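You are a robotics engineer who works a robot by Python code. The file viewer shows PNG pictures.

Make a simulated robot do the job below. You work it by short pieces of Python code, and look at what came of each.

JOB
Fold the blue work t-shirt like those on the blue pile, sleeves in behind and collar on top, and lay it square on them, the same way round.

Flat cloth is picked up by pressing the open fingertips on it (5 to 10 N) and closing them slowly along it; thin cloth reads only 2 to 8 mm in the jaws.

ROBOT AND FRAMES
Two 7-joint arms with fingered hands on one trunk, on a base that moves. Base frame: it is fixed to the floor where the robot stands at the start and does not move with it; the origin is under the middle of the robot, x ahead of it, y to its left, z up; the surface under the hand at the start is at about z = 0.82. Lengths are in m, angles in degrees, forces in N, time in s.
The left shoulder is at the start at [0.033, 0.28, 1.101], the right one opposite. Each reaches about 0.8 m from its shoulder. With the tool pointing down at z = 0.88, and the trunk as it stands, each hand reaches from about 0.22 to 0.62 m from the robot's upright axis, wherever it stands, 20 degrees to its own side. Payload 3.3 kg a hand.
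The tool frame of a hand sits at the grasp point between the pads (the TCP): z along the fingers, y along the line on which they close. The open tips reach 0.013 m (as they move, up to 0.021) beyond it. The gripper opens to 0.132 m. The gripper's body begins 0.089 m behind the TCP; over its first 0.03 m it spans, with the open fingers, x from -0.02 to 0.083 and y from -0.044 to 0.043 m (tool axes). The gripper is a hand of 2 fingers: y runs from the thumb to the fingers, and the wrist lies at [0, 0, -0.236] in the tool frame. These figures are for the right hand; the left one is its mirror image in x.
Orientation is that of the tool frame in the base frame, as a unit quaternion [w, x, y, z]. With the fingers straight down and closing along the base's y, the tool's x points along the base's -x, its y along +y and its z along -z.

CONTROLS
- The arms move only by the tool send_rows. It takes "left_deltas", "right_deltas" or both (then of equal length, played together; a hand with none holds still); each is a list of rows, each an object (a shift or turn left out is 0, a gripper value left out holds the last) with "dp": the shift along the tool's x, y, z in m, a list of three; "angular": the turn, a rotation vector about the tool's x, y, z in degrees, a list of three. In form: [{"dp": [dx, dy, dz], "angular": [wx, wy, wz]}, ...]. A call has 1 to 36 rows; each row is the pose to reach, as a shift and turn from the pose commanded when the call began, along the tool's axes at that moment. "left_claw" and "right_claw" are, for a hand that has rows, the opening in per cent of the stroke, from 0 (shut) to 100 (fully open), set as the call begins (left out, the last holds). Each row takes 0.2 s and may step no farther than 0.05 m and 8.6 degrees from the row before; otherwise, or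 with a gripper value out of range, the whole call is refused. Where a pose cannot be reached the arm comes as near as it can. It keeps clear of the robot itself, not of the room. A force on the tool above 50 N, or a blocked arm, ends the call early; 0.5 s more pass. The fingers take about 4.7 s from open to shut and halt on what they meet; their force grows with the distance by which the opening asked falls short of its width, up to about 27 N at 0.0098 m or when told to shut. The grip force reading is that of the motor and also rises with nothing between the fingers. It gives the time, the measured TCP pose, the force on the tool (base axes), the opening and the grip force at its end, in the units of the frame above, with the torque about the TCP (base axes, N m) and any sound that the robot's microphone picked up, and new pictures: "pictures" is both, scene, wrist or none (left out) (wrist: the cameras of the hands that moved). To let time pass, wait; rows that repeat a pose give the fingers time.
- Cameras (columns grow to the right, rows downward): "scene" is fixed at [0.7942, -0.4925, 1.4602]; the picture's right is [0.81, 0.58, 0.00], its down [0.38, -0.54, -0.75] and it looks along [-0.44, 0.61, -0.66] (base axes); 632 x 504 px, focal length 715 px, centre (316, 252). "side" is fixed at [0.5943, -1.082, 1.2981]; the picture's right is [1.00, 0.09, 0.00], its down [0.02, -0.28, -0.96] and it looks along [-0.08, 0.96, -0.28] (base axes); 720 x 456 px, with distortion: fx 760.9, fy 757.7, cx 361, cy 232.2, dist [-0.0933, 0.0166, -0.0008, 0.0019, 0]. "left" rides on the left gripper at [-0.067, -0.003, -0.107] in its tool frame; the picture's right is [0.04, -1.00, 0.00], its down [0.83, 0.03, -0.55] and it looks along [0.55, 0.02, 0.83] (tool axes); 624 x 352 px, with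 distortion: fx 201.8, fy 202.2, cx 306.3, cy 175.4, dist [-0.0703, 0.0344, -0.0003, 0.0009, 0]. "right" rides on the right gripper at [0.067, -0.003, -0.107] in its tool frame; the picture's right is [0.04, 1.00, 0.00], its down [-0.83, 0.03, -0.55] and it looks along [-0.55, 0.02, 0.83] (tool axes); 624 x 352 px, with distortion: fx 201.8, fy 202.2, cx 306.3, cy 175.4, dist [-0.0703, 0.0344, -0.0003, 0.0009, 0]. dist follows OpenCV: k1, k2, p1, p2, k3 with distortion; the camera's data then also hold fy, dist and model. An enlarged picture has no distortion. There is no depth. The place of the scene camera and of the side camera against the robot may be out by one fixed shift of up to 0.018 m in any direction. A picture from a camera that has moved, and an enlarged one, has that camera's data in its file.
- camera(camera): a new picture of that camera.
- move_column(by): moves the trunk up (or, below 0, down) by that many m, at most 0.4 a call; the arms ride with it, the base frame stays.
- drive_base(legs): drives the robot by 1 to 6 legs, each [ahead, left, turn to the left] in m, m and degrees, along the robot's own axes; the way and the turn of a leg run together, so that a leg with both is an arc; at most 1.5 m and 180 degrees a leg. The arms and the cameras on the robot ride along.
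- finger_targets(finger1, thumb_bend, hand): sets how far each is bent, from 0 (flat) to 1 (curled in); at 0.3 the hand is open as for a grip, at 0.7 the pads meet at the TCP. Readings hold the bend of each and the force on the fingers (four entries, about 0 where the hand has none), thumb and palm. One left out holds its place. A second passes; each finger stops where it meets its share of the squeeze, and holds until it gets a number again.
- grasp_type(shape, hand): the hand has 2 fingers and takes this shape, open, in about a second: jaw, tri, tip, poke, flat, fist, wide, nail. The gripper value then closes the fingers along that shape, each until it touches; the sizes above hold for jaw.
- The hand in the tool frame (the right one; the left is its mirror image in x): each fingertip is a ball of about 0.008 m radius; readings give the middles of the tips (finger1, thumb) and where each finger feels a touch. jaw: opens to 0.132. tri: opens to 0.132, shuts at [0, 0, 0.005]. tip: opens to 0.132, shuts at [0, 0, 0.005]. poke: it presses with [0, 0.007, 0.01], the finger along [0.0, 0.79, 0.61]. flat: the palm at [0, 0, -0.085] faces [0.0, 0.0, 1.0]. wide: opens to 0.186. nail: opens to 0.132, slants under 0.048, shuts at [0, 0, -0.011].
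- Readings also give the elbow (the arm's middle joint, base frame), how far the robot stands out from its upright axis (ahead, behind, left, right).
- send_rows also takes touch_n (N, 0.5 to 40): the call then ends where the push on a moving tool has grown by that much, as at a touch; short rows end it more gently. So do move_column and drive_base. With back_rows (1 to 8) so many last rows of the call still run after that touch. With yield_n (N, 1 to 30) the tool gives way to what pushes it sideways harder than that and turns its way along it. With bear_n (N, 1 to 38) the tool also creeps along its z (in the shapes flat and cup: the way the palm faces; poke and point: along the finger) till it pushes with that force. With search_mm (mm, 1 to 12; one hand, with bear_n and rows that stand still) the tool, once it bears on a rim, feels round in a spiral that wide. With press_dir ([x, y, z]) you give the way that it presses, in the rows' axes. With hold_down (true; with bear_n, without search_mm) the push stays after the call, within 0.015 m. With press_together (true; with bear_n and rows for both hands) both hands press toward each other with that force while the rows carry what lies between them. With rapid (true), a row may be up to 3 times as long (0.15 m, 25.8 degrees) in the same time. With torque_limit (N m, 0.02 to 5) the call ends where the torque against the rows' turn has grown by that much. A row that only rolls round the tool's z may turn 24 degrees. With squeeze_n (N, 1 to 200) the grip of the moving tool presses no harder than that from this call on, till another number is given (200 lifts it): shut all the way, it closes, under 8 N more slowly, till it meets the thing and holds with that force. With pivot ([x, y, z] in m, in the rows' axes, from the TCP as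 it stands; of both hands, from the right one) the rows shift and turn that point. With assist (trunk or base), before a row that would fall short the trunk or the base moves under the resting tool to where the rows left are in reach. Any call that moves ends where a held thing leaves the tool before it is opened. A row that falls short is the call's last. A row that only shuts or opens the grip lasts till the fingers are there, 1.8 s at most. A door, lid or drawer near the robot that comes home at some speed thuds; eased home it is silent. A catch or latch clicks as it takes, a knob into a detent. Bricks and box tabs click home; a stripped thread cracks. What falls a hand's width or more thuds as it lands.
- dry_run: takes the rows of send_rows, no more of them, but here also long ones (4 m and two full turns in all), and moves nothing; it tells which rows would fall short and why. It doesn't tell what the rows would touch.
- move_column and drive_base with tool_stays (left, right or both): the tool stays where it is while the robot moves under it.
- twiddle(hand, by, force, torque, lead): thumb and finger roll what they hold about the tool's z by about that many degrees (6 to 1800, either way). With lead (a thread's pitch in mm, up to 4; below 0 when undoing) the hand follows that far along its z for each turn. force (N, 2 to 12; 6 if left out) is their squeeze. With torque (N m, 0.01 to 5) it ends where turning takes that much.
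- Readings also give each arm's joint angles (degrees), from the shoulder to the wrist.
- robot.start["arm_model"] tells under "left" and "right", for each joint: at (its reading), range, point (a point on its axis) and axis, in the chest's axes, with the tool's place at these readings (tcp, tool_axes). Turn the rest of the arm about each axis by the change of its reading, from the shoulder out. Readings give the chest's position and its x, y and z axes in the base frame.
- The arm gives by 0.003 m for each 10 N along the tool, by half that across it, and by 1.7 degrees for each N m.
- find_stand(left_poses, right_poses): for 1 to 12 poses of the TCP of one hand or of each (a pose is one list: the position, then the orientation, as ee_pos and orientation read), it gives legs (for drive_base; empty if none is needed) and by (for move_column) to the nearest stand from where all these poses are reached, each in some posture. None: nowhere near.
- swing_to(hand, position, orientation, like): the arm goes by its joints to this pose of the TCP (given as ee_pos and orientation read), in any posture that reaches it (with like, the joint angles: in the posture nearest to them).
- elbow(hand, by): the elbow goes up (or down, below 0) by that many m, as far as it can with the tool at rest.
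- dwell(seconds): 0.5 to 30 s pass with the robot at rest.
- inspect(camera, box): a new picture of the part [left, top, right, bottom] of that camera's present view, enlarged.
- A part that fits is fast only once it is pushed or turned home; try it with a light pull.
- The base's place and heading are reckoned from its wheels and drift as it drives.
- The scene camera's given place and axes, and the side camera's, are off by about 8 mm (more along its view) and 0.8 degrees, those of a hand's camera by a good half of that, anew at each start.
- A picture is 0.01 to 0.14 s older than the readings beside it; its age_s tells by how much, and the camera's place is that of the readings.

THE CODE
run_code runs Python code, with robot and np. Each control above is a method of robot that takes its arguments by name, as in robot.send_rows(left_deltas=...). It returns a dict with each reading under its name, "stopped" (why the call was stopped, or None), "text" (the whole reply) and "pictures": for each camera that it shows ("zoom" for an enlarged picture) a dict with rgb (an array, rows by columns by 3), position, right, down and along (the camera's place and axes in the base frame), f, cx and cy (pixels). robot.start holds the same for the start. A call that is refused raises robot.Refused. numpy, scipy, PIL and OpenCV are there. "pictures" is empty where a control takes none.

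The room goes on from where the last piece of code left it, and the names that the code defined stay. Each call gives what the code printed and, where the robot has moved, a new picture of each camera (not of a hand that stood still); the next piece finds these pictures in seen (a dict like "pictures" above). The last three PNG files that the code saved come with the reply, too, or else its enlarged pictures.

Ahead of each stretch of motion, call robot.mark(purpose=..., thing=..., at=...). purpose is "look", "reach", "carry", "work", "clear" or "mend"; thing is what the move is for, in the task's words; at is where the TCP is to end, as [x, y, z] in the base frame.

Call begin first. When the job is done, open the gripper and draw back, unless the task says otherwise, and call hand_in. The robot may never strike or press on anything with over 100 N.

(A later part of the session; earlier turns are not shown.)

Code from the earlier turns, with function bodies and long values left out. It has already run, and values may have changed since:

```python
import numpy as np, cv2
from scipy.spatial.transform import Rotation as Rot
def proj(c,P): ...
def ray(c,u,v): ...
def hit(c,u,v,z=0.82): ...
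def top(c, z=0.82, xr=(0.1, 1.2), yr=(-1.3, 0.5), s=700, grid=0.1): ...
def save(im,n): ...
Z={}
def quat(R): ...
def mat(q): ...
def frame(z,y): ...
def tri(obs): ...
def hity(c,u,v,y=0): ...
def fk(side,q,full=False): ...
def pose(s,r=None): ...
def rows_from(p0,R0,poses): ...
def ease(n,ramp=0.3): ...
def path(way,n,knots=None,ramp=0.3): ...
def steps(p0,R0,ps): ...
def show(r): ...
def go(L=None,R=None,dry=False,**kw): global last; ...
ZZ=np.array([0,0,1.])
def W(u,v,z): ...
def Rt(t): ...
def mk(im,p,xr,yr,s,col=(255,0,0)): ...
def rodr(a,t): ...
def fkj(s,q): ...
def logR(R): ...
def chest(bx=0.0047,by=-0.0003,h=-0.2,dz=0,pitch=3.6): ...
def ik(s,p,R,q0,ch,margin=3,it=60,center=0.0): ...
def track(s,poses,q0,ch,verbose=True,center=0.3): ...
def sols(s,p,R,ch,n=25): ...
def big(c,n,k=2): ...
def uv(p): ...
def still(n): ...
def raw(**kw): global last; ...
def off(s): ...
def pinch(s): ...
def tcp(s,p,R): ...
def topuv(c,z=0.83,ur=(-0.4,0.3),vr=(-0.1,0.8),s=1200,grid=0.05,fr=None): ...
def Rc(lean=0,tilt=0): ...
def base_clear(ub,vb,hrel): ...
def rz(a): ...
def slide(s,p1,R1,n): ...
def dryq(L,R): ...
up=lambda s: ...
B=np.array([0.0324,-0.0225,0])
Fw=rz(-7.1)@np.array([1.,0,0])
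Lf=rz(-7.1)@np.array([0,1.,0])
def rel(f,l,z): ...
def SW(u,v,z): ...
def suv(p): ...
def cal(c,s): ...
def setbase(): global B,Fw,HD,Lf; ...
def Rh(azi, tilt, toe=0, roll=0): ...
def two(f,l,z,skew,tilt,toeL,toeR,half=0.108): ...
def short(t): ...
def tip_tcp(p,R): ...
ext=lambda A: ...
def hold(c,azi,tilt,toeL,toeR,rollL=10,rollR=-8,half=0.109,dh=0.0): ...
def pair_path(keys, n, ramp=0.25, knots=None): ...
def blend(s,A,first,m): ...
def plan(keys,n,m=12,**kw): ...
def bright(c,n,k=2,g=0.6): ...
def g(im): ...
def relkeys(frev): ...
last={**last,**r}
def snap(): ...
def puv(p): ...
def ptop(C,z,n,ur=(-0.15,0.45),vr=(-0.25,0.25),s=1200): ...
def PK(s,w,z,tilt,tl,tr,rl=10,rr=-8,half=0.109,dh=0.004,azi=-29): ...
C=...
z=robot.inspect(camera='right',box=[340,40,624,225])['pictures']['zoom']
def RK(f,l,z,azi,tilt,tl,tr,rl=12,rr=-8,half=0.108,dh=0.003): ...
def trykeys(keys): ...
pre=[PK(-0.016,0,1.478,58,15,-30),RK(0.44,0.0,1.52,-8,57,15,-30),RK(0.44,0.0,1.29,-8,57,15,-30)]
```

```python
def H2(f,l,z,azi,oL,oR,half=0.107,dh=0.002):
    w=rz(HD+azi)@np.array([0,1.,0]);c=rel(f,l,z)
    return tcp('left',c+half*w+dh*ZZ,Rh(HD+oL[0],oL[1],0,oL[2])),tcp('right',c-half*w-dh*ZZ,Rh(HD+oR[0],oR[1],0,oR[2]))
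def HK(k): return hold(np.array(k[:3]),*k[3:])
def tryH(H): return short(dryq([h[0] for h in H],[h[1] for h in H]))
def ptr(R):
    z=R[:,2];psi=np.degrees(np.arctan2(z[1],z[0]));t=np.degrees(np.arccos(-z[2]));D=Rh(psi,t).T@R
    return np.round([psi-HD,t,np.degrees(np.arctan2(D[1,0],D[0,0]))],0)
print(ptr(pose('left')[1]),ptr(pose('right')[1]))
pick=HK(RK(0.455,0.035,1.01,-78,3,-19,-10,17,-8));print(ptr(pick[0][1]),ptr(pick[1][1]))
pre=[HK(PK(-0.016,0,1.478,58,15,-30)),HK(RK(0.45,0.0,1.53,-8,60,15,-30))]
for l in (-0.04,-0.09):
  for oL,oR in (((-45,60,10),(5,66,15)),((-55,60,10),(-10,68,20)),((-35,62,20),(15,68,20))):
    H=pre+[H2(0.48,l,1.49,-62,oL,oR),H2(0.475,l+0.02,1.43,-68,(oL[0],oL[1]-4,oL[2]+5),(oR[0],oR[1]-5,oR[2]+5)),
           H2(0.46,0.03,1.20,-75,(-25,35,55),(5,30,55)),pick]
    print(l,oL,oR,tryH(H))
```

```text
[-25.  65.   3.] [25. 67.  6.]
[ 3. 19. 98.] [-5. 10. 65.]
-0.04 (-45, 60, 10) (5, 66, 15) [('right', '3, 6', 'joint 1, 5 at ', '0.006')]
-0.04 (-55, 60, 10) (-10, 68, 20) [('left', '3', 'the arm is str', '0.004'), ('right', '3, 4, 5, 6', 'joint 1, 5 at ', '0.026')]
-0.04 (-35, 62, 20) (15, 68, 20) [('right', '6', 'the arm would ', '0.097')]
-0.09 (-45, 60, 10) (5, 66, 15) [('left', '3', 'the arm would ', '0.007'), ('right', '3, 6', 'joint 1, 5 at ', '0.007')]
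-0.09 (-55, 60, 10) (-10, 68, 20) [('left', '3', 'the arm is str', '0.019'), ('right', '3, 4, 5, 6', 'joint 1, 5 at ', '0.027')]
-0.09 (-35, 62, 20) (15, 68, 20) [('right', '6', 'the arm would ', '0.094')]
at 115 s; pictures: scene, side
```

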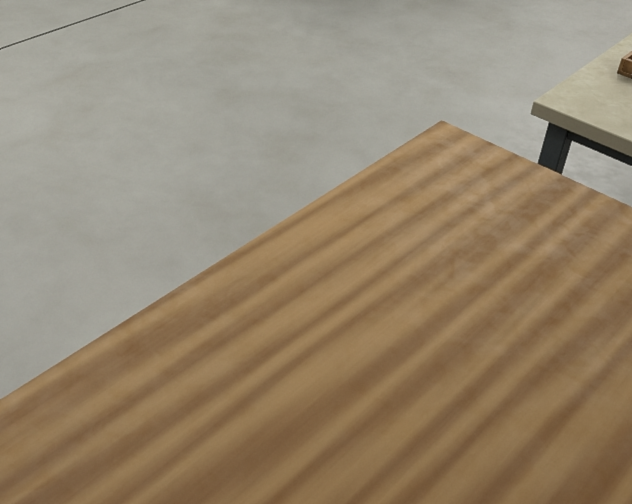

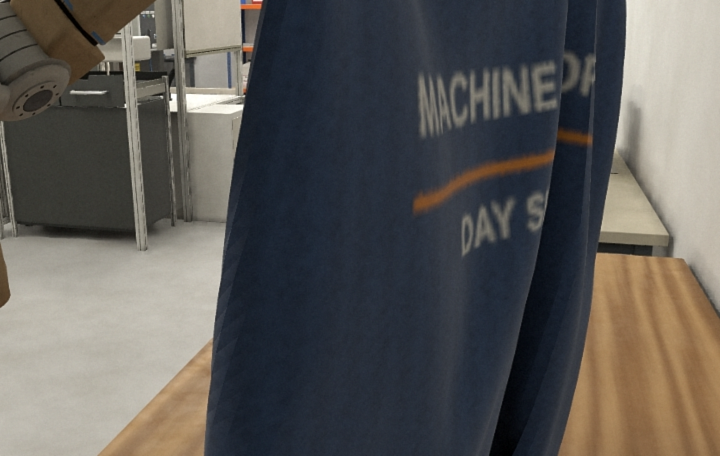

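```python
pre=[HK(PK(-0.016,0,1.478,58,15,-30)),HK(RK(0.45,0.0,1.53,-8,60,15,-30))]
def lay_keys(oR2,oR3,lb,azb):
    return [H2(0.475,-0.075,1.485,-58,(-42,62,10),(10,69,12)),H2(0.475,-0.06,1.44,-63,(-42,60,15),(12,66,15)),H2(0.465,0.02,1.32,-66,(-32,48,30),(22,52,30)),
           H2(0.46,lb,1.17,azb+2,(-20,32,58),oR2),H2(0.46,lb,1.01,azb,(-8,20,82),oR3)]
for oR2,oR3 in (((25,32,55),(25,16,80)),((30,36,55),(35,22,85))):
  for lb,azb in ((0.02,-70),(0.035,-70),(0.02,-75)):
    print(oR3,lb,azb,tryH(pre+lay_keys(oR2,oR3,lb,azb)))
```

```text
(25, 16, 80) 0.02 -70 ok
(25, 16, 80) 0.035 -70 ok
(25, 16, 80) 0.02 -75 [('right', '6', 'the arm would ', '0.108')]
(35, 22, 85) 0.02 -70 ok
(35, 22, 85) 0.035 -70 ok
(35, 22, 85) 0.02 -75 ok
at 119 s; pictures: scene, side
```

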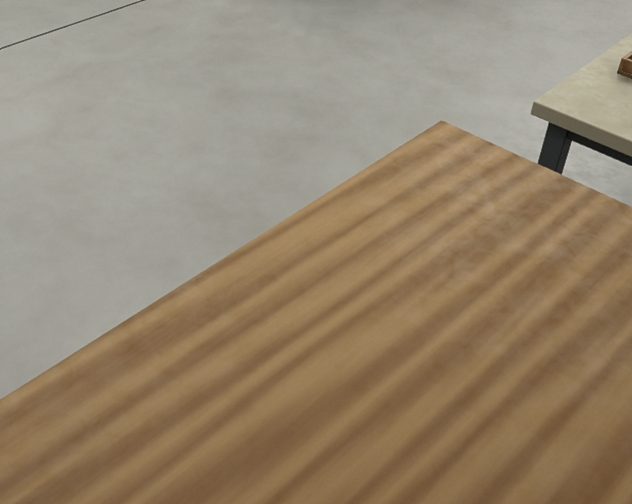

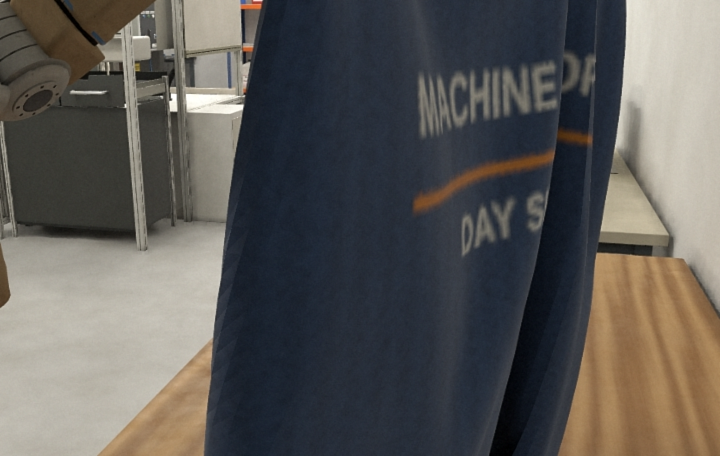

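```python
cc=puv((pinch('left')+pinch('right'))/2)
keys=[PK(*cc,64,15,-30),PK(0.0,0,1.478,59,15,-30),PK(-0.005,0.005,1.535,60,15,-30)]
L,R=plan(keys,16,6,ramp=0.35)
t=dryq(L,R);print(t)
if 'every' in t:
    robot.mark(purpose='mend',thing='blue work t-shirt',at=L[-1][0].round(3).tolist())
    r=go(L,R)
    C=snap();ptop(C,0.868,'t1.png')
```

```text
every row is in reach
t 125.9 stopped None
left [0.5479, -0.6293, 1.5326] z [ 0.6  -0.64 -0.48] F [-0.7, -0.8, -0.6] w 0.0106 g 26.9 tips [[0.0002, -0.0011, 0.0015], [0.0008, -0.0168, 0.0032]] q [161.7, 23.0, -98.2, 65.1, -75.3, 27.5, -57.5]
right [0.4365, -0.8246, 1.5211] z [ 0.9   0.08 -0.43] F [2.1, 0.9, -2.9] w 0.011 g 26.9 tips [[0.0004, -0.0023, 0.0024], [0.0003, -0.0214, 0.004]] q [160.2, 14.7, -87.7, 75.4, -74.7, 16.5, -29.1]
base [0.0626, -0.6245, -21.0] chest [0.0688, -0.6231, 1.2503] [0.9331, -0.3593, -0.0158]
at 126 s; pictures: scene, right, left, side, t1.png
```

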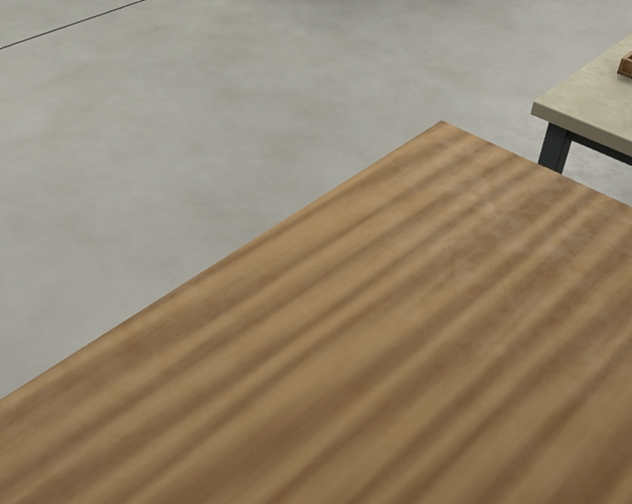

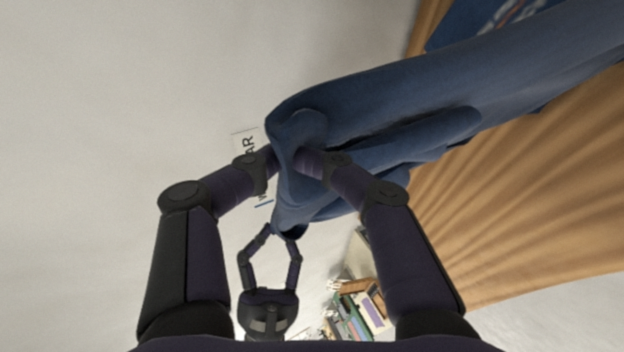

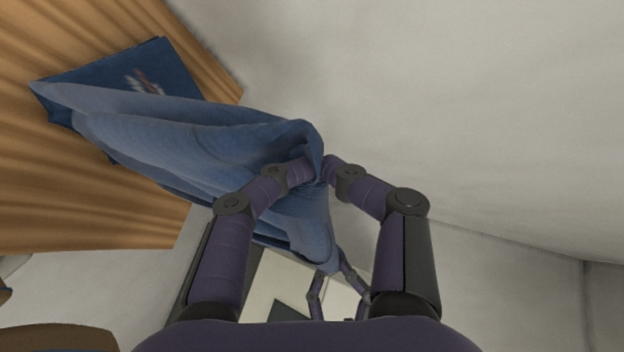

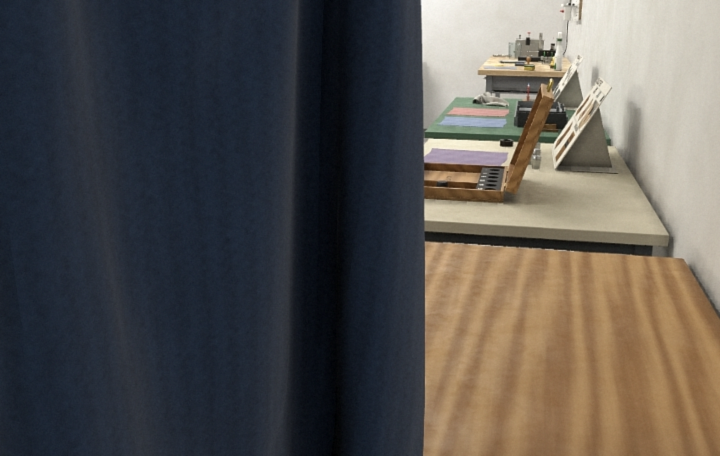

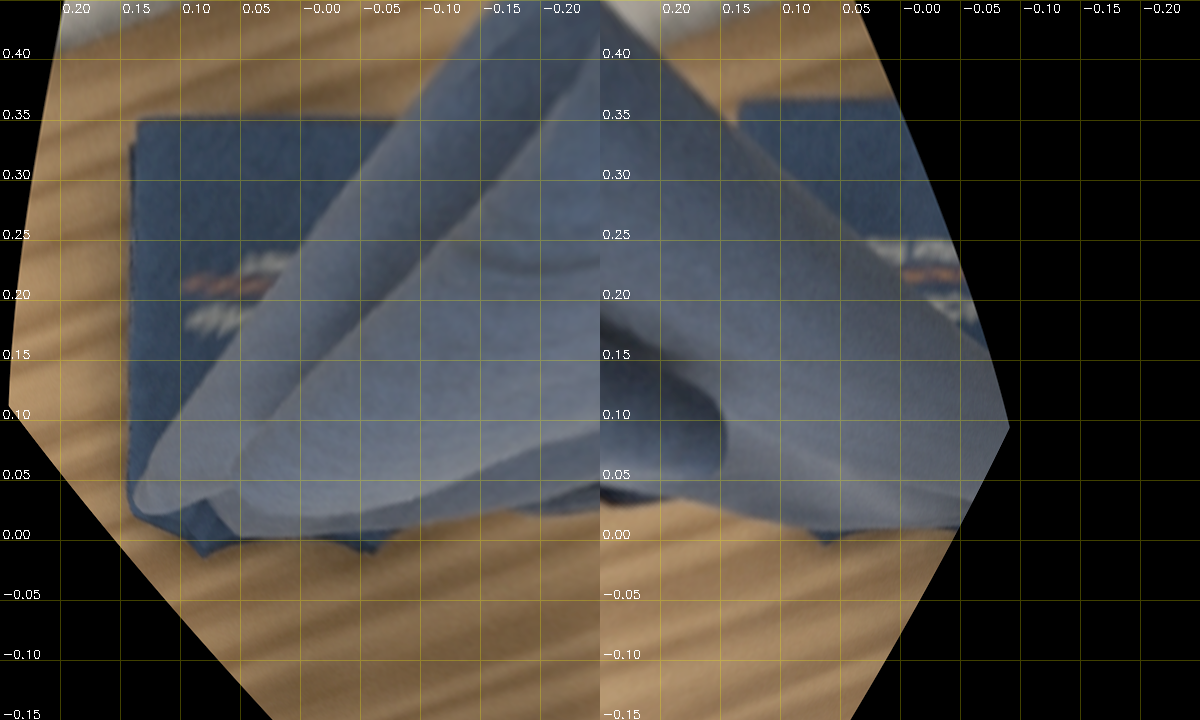

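```python
TN=np.array([0.990,-0.141,0]);TT=np.array([0.141,0.990,0]);E0=np.array([0.21,-0.69,0])
def ev(p): d=np.asarray(p,float)-E0; return np.round([d@TN,d@TT,p[2]],4)
def TW(e,v,z=0): return E0+e*TN+v*TT+z*ZZ
def drive_to(p,h=None):
    global last
    setbase();dh=0 if h is None else h-HD;th=np.radians(dh);d=np.asarray(p)-B
    a,l=d@Fw,d@Lf
    if abs(th)>1e-6:
        M=np.array([[np.sin(th)/th,-(1-np.cos(th))/th],[(1-np.cos(th))/th,np.sin(th)/th]]);a,l=np.linalg.solve(M,[a,l])
    print('leg',round(a,3),round(l,3),round(dh,1))
    r=robot.drive_base(legs=[[float(a),float(l),float(dh)]]);last={**last,**r};show(r);setbase();print('base e,v',ev(B));return r
setbase();print(ev(B))
robot.mark(purpose='mend',thing='blue work t-shirt',at=(pose('left')[0]+TW(-0.255,0.49)-B).round(3).tolist())
r=drive_to(TW(-0.255,0.49))
```

```text
[-0.1552  0.0441  0.    ]
leg -0.197 0.412 0
t 129.8 stopped None
left [0.5111, -0.1738, 1.5321] z [ 0.6  -0.64 -0.48] F [-0.7, -0.9, -0.5] w 0.0106 g 26.8 tips [[0.0002, -0.0011, 0.0015], [0.0008, -0.0168, 0.0032]] q [161.7, 23.0, -98.2, 65.3, -75.4, 27.5, -57.4]
right [0.3995, -0.3681, 1.5209] z [ 0.9   0.07 -0.43] F [1.9, 0.6, -2.5] w 0.011 g 27.3 tips [[0.0004, -0.0023, 0.0024], [0.0003, -0.0214, 0.004]] q [160.2, 14.7, -87.6, 75.5, -74.7, 16.4, -29.0]
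base [0.0257, -0.1679, -21.1] chest [0.0326, -0.1655, 1.2503] [0.9314, -0.3636, -0.0158]
base e,v [-0.2561  0.4909  0.    ]
at 130 s; pictures: scene, right, left, side
```

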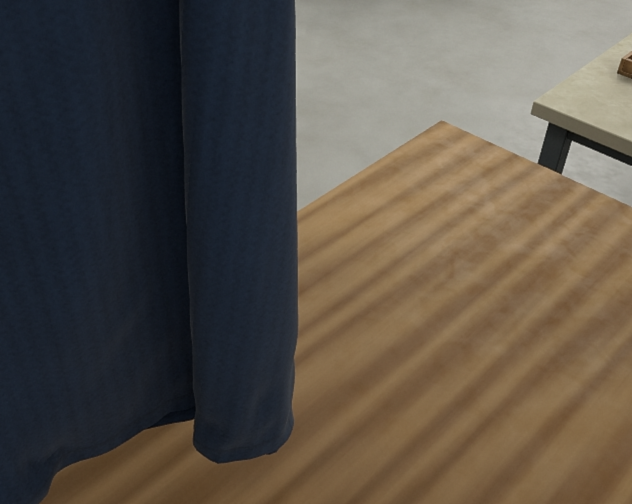

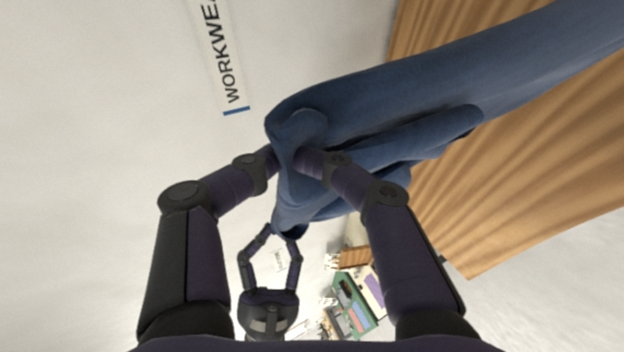

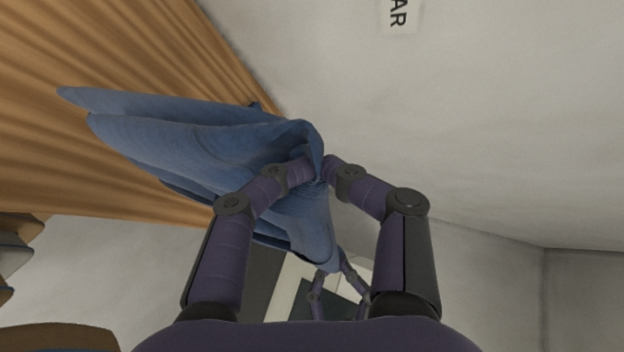

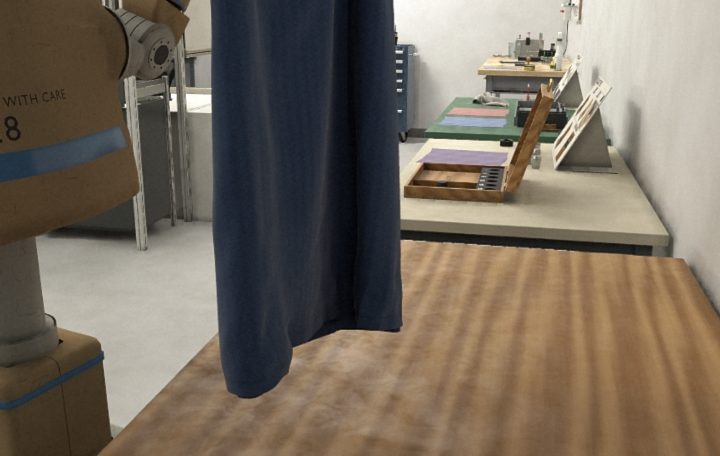

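```python
def multi(H,n,knots=None,ramp=0.25,start=True):
    Lw=([pose('left')] if start else [])+[h[0] for h in H];Rw=([pose('right')] if start else [])+[h[1] for h in H]
    if knots is None:
        def dist(A): return np.array([max(np.linalg.norm(A[i+1][0]-A[i][0]),0.2*Rot.from_matrix(A[i][1].T@A[i+1][1]).magnitude()) for i in range(len(A)-1)])
        d=np.maximum(dist(Lw),dist(Rw))+1e-4;knots=np.r_[0,np.cumsum(d)]/d.sum()
    return path(Lw,n,knots,ramp),path(Rw,n,knots,ramp)
H=[H2(0.49,-0.06,1.49,-54,(-42,65,10),(10,69,12)),H2(0.492,-0.058,1.445,-62,(-42,63,15),(12,66,15)),H2(0.455,0.025,1.33,-66,(-32,48,30),(22,53,30)),
   H2(0.455,0.035,1.18,-70,(-20,32,58),(30,36,55)),H2(0.458,0.03,1.01,-73,(-8,20,82),(33,21,83))]
L,R=multi(H,36,knots=[0,0.25,0.34,0.56,0.78,1],ramp=0.2)
print(steps(*pose('left'),L),steps(*pose('right'),R))
t=dryq(L,R);print(t)
if 'every' in t:
    robot.mark(purpose='mend',thing='blue work t-shirt',at=L[-1][0].round(3).tolist())
    r=go(L,R)
```

```text
(np.float64(0.028099432940470216), np.float64(3.9820537505190217)) (np.float64(0.026029099011513016), np.float64(4.558423306593766))
right hand would fall short: row 22, 23, 24, 25, 26, 27, 28, 29, 30, 31, 32, 33, 34, 35, 36 (row 22: the arm would meet the robot's body; short by 0.022 m and 4.0 degrees
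at 133 s; pictures: scene, side
```

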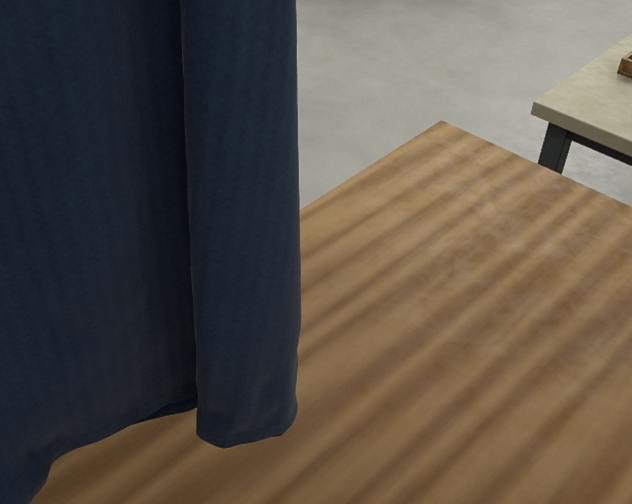

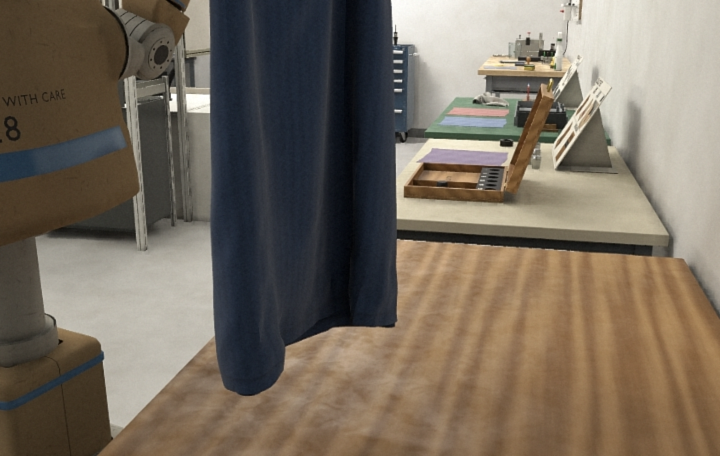

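```python
best=None
for fm,tR3,tR4,ps in ((0.465,48,26,30),(0.475,48,26,30),(0.475,45,22,40),(0.485,45,25,30),(0.465,45,22,45)):
    H=[H2(0.49,-0.06,1.49,-54,(-42,65,10),(10,69,12)),H2(0.495,-0.058,1.445,-62,(-42,63,15),(12,66,15)),H2(fm,0.025,1.33,-65,(-32,48,30),(ps-5,tR3,30)),
       H2(fm,0.03,1.18,-68,(-20,34,58),(ps+3,tR4,58)),H2(0.46,0.03,1.01,-72,(-8,20,82),(33,19,83))]
    L,R=multi(H,36,knots=[0,0.25,0.34,0.56,0.78,1],ramp=0.2)
    t=dryq(L,R);print(fm,tR3,tR4,ps,short(t))
    if 'every' in t and best is None: best=(L,R)
```

```text
0.465 48 26 30 ok
0.475 48 26 30 ok
0.475 45 22 40 ok
0.485 45 25 30 ok
0.465 45 22 45 ok
at 133 s; pictures: scene, side
```

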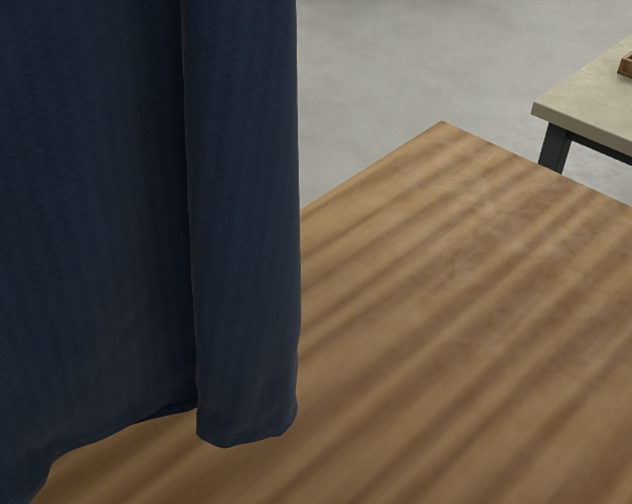

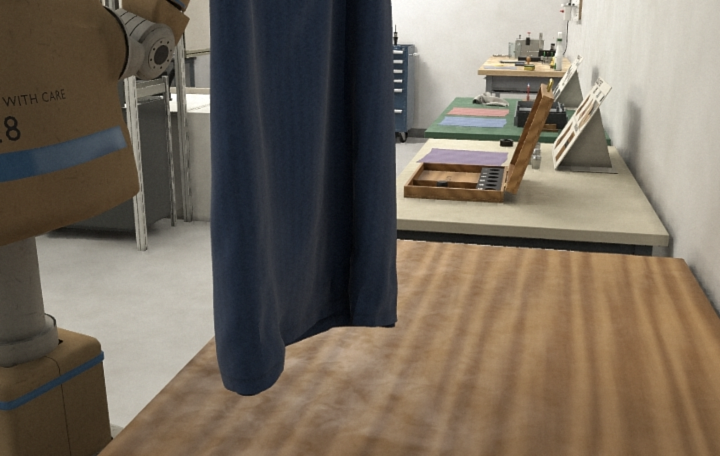

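```python
L,R=best
robot.mark(purpose='mend',thing='blue work t-shirt',at=L[-1][0].round(3).tolist())
r=go(L,R)
c=robot.camera(camera='side')['pictures']['side'];save(c['rgb'],'a.png')
if r['stopped'] is None:
    robot.mark(purpose='mend',thing='blue work t-shirt',at=(pose('left')[0]+0.33*TT).round(3).tolist())
    r=drive_to(TW(-0.255,0.82))
```

```text
t 140.3 stopped None
left [0.5748, -0.3037, 1.0138] z [ 0.3  -0.16 -0.94] F [-0.4, -0.3, 0.1] w 0.0103 g 26.5 tips [[0.0002, -0.0011, 0.0015], [0.0008, -0.0168, 0.0032]] q [111.2, -8.4, -125.2, 56.6, -57.2, 19.6, -108.2]
right [0.3541, -0.2892, 1.0105] z [ 0.32  0.07 -0.94] F [0.4, 0.2, -0.8] w 0.0108 g 27.1 tips [[0.0004, -0.0023, 0.0024], [0.0003, -0.0214, 0.004]] q [114.8, -2.4, -102.8, 110.4, -65.5, -1.4, 73.4]
base [0.0257, -0.168, -21.1] chest [0.0344, -0.1674, 1.2506] [0.9314, -0.3636, -0.0176]
leg -0.073 0.321 0
t 143.1 stopped None
left [0.619, 0.0184, 1.0139] z [ 0.3  -0.16 -0.94] F [-0.4, -0.2, -0.4] w 0.0103 g 27.3 tips [[0.0002, -0.0011, 0.0015], [0.0008, -0.0168, 0.0032]] q [111.2, -8.5, -125.3, 56.6, -57.2, 19.7, -108.2]
right [0.399, 0.034, 1.0103] z [ 0.32  0.07 -0.94] F [1.1, 0.2, -1.0] w 0.0108 g 26.9 tips [[0.0004, -0.0023, 0.0024], [0.0003, -0.0214, 0.004]] q [114.7, -2.4, -102.9, 110.3, -65.5, -1.4, 73.3]
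base [0.0733, 0.1632, -21.6] chest [0.0793, 0.1574, 1.2505] [0.9298, -0.3677, -0.0175]
base e,v [-0.2556  0.8254  0.    ]
at 143 s; pictures: scene, right, left, side, a.png
```

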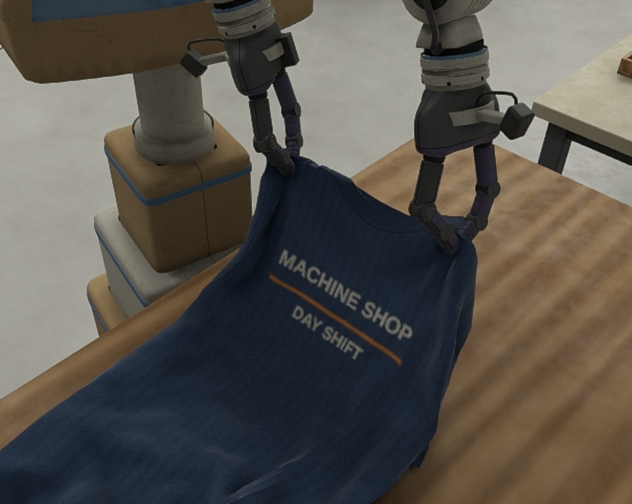

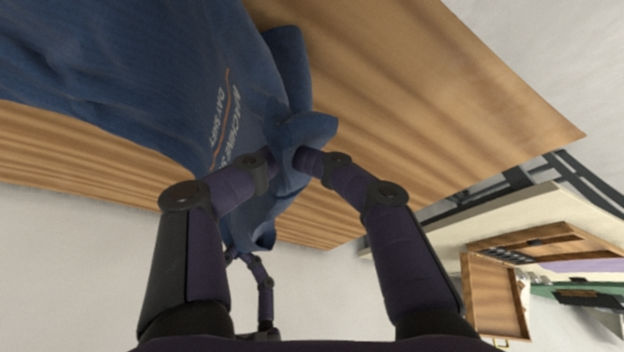

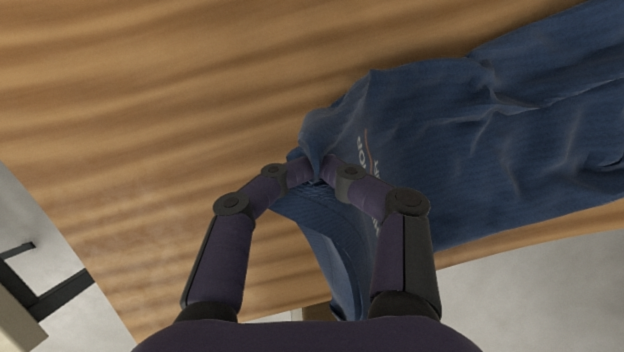

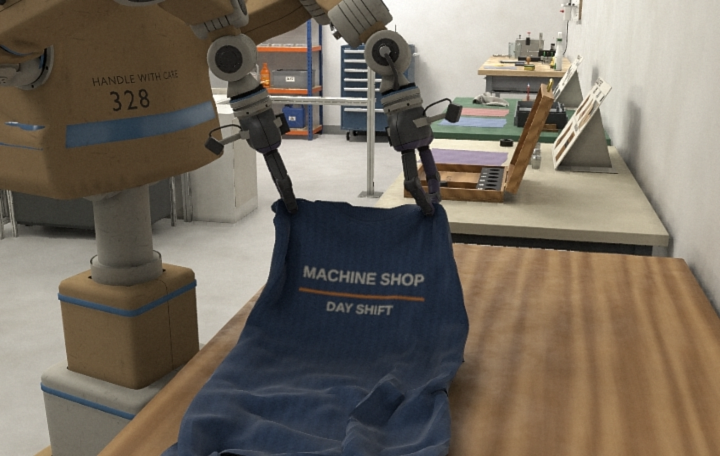

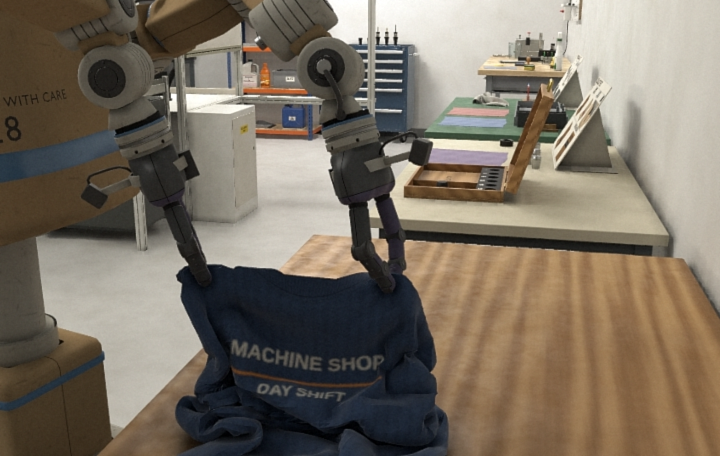

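```python
FT=(E0,TN,TT)
def ttop(c,z,ur=(-0.05,0.7),vr=(0.1,1.2),s=1100): return topuv(c,z,ur=ur,vr=vr,s=s,fr=FT,grid=0.05)
P12=dict(seen)
save(ttop(cal(P12['left'],'left'),0.83,ur=(-0.05,0.5)),'t1.png');save(ttop(cal(P12['right'],'right'),0.83,ur=(-0.05,0.5)),'t2.png')
z=robot.inspect(camera='side',box=[150,330,470,456])['pictures']['zoom']; bright(z,'a.png')
```

```text
at 147 s; pictures: t1.png, t2.png, a.png
```

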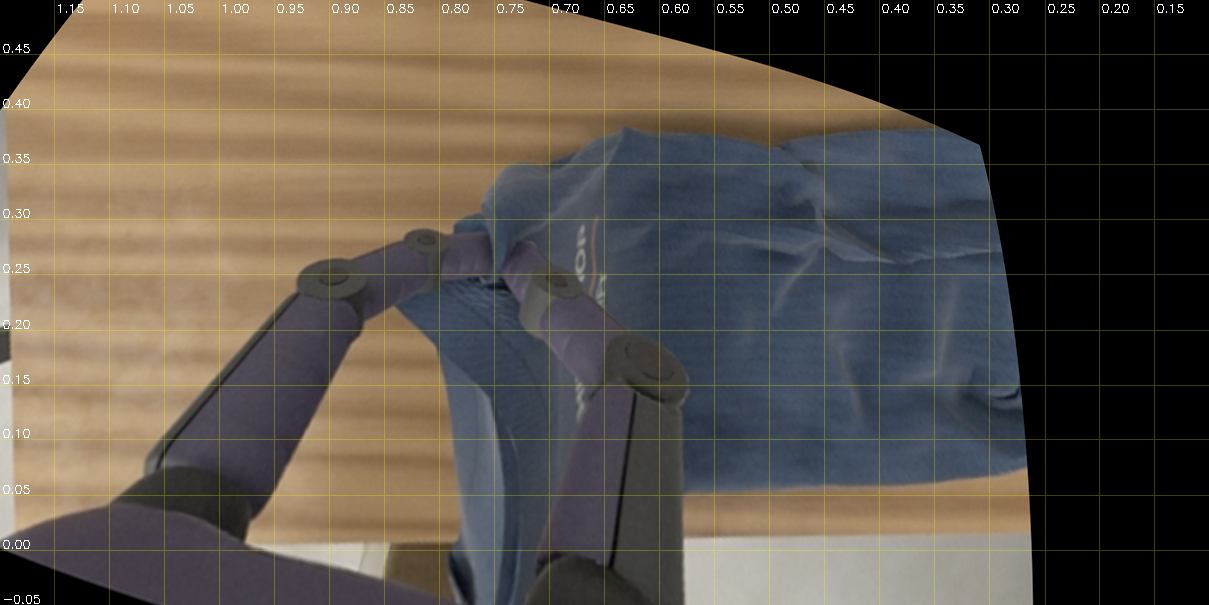

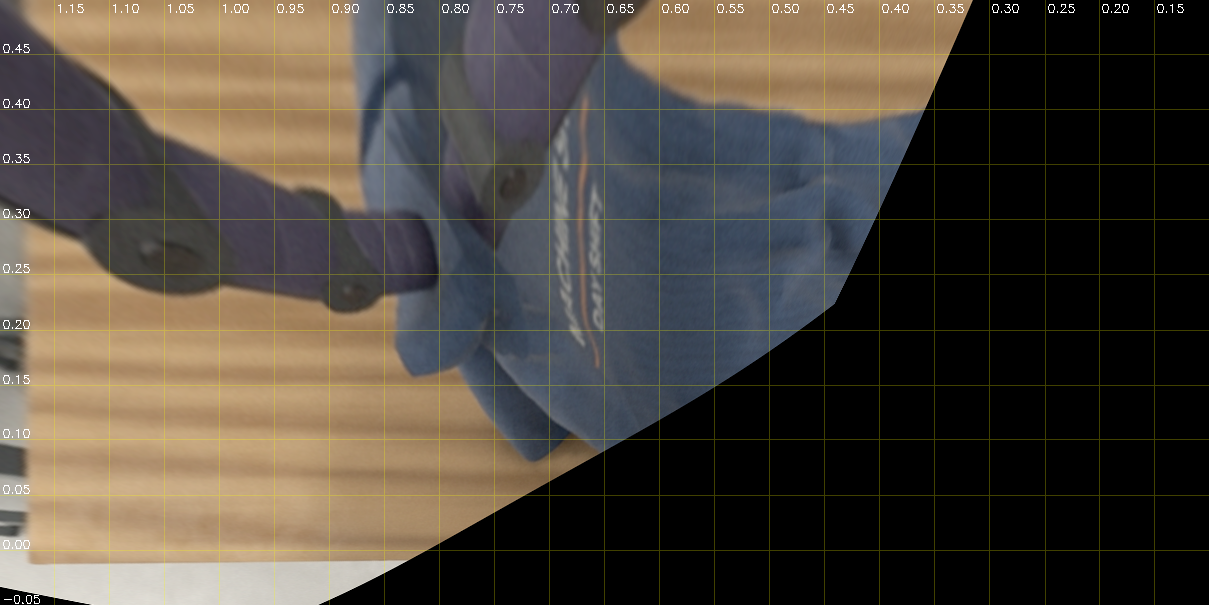

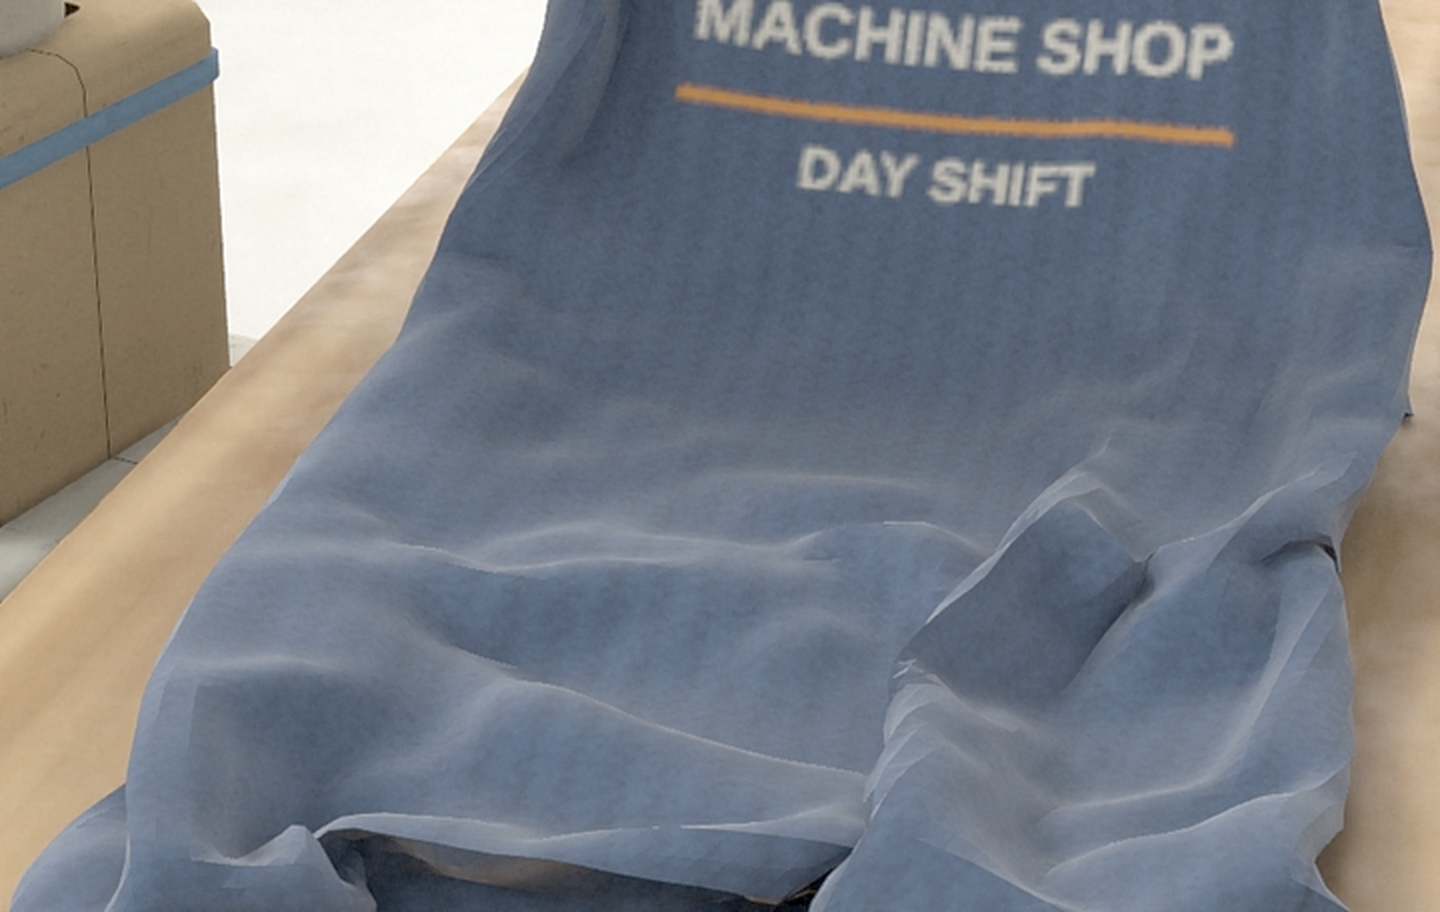

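```python
robot.mark(purpose='mend',thing='blue work t-shirt',at=(pose('left')[0]+0.2*TT-0.15*ZZ).round(3).tolist())
r=robot.move_column(by=-0.15); last={**last,**r}; show(r)
if r['stopped'] is None:
    r=drive_to(TW(-0.262,1.02))
    print(ev(pinch('left')),ev(pinch('right')))
```

```text
t 149.1 stopped None
left [0.6184, 0.0177, 0.865] z [ 0.3  -0.16 -0.94] F [-0.4, -0.2, 0.8] w 0.0103 g 26.6 tips [[0.0002, -0.0011, 0.0015], [0.0008, -0.0168, 0.0032]] q [114.8, -6.7, -123.0, 61.0, -58.5, 17.2, -106.7]
right [0.3987, 0.0329, 0.8615] z [ 0.32  0.07 -0.94] F [0.8, 0.5, 0.4] w 0.0108 g 27.3 tips [[-0.0007, -0.0039, 0.0014], [0.0003, -0.0214, 0.004]] q [104.9, -1.7, -87.8, 110.1, -84.3, -7.8, 71.8]
base [0.0733, 0.1631, -21.6] chest [0.0878, 0.1534, 1.0997] [0.9279, -0.3671, -0.0645]
leg -0.052 0.188 0
t 151.1 stopped None
left [0.6386, 0.2116, 0.864] z [ 0.3  -0.16 -0.94] F [-0.4, -0.2, -0.1] w 0.0103 g 27.5 tips [[0.0002, -0.0011, 0.0015], [0.0008, -0.0168, 0.0032]] q [114.8, -6.7, -123.0, 61.1, -58.4, 17.1, -106.7]
right [0.4189, 0.2265, 0.8603] z [ 0.32  0.07 -0.94] F [0.5, 0.5, -0.9] w 0.0108 g 26.8 tips [[-0.0007, -0.0039, 0.0014], [0.0003, -0.0214, 0.004]] q [104.8, -1.7, -87.9, 109.9, -84.2, -7.9, 71.7]
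base [0.0915, 0.3532, -21.7] chest [0.1078, 0.3463, 1.0996] [0.9284, -0.366, -0.0647]
base e,v [-0.2644  1.0161  0.    ]
[0.2954 0.9441 0.862 ] [0.0842 0.9259 0.8583]
at 151 s; pictures: scene, right, left, side
```

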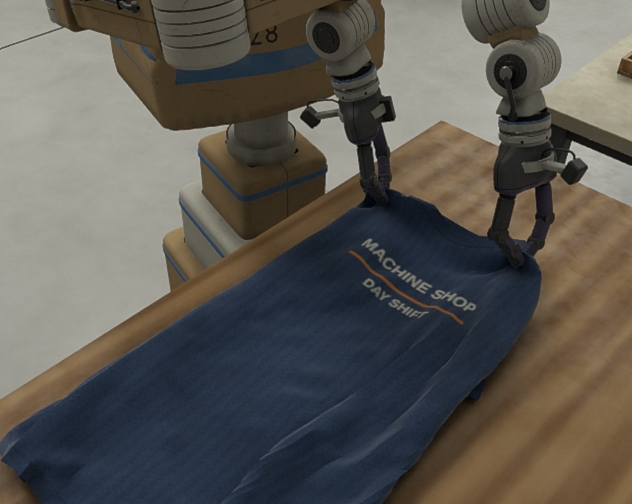

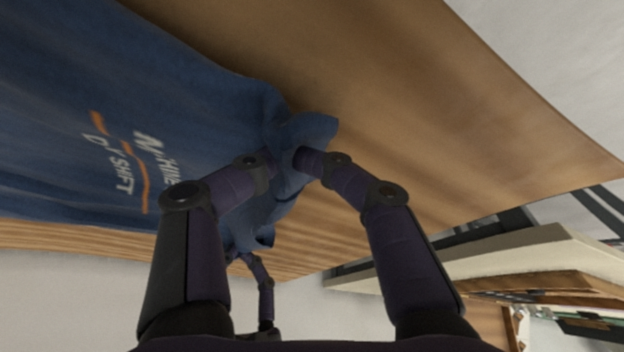

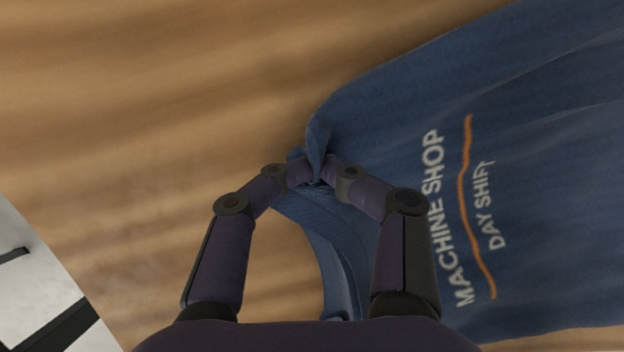

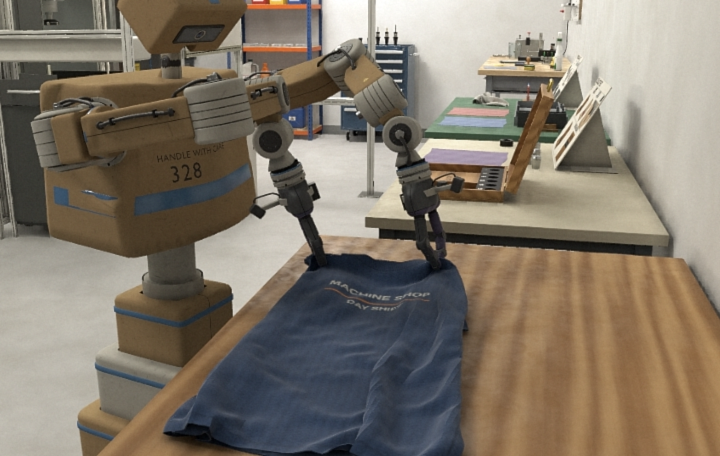

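```python
pL,RL=pose('left');pR,RR=pose('right')
dl=0.8385-pinch('left')[2];dr=0.8385-pinch('right')[2]
L=[(pL+e*dl*ZZ,RL) for e in (0.3,0.75,1)];R=[(pR+e*dr*ZZ,RR) for e in (0.3,0.75,1)]
prof2=[(0.0,0),(0.001,0),(0.002,0),(0.004,0),(0.006,0),(0.008,0),(0.011,0),(0.014,0.001),(0.017,0.006),(0.02,0.02),(0.02,0.045),(0.016,0.075),(0.01,0.095)]
L2=[(L[-1][0]+a*TT+b*ZZ,RL) for a,b in prof2];R2=[(R[-1][0]+a*TT+b*ZZ,RR) for a,b in prof2]
t=dryq(L+L2,R+R2);print(t)
if 'every' in t:
    robot.mark(purpose='mend',thing='blue work t-shirt',at=L[-1][0].round(3).tolist())
    r=go(L,R)
    robot.mark(purpose='clear',thing='blue work t-shirt',at=L2[-1][0].round(3).tolist())
    r=go(L2,R2,left_claw=32,right_claw=32)
    z=robot.inspect(camera='scene',box=[330,160,580,330])['pictures']['zoom']; bright(z,'a.png',g=0.7)
    z=robot.inspect(camera='side',box=[150,330,480,456])['pictures']['zoom']; bright(z,'b.png')
```

```text
every row is in reach
t 152.1 stopped None
left [0.6385, 0.2105, 0.8415] z [ 0.3  -0.16 -0.94] F [-0.5, -0.4, 1.4] w 0.0103 g 27.2 tips [[0.0002, -0.0011, 0.0015], [0.0008, -0.0168, 0.0032]] q [112.0, -6.8, -123.8, 60.9, -56.8, 14.9, -106.3]
right [0.419, 0.2259, 0.8407] z [ 0.32  0.06 -0.94] F [0.8, 0.4, 1.4] w 0.0108 g 26.7 tips [[-0.0007, -0.0039, 0.0014], [0.0003, -0.0214, 0.004]] q [106.3, -2.2, -94.7, 110.3, -77.5, -8.9, 72.3]
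base [0.0915, 0.353, -21.7] chest [0.1074, 0.3458, 1.1] [0.9283, -0.3662, -0.0643]
t 155.2 stopped None
left [0.6394, 0.2221, 0.9349] z [ 0.3  -0.16 -0.94] F [0.0, 0.0, -0.3] w 0.0421 g 0.0 tips [[0.0, 0.0282, 0.0042], [0.0007, -0.03, 0.0043]] q [123.2, -5.4, -121.4, 60.8, -63.1, 24.6, -109.4]
right [0.4197, 0.2366, 0.9355] z [ 0.32  0.07 -0.94] F [0.6, 0.6, -0.9] w 0.0423 g 0.0 tips [[-0.0003, 0.0291, 0.0047], [0.0009, -0.0296, 0.0053]] q [128.6, -2.1, -96.1, 109.0, -67.6, 11.4, 75.1]
base [0.0915, 0.353, -21.7] chest [0.1072, 0.3459, 1.0998] [0.9283, -0.3662, -0.0642]
at 155 s; pictures: scene, right, left, side, a.png, b.png
```

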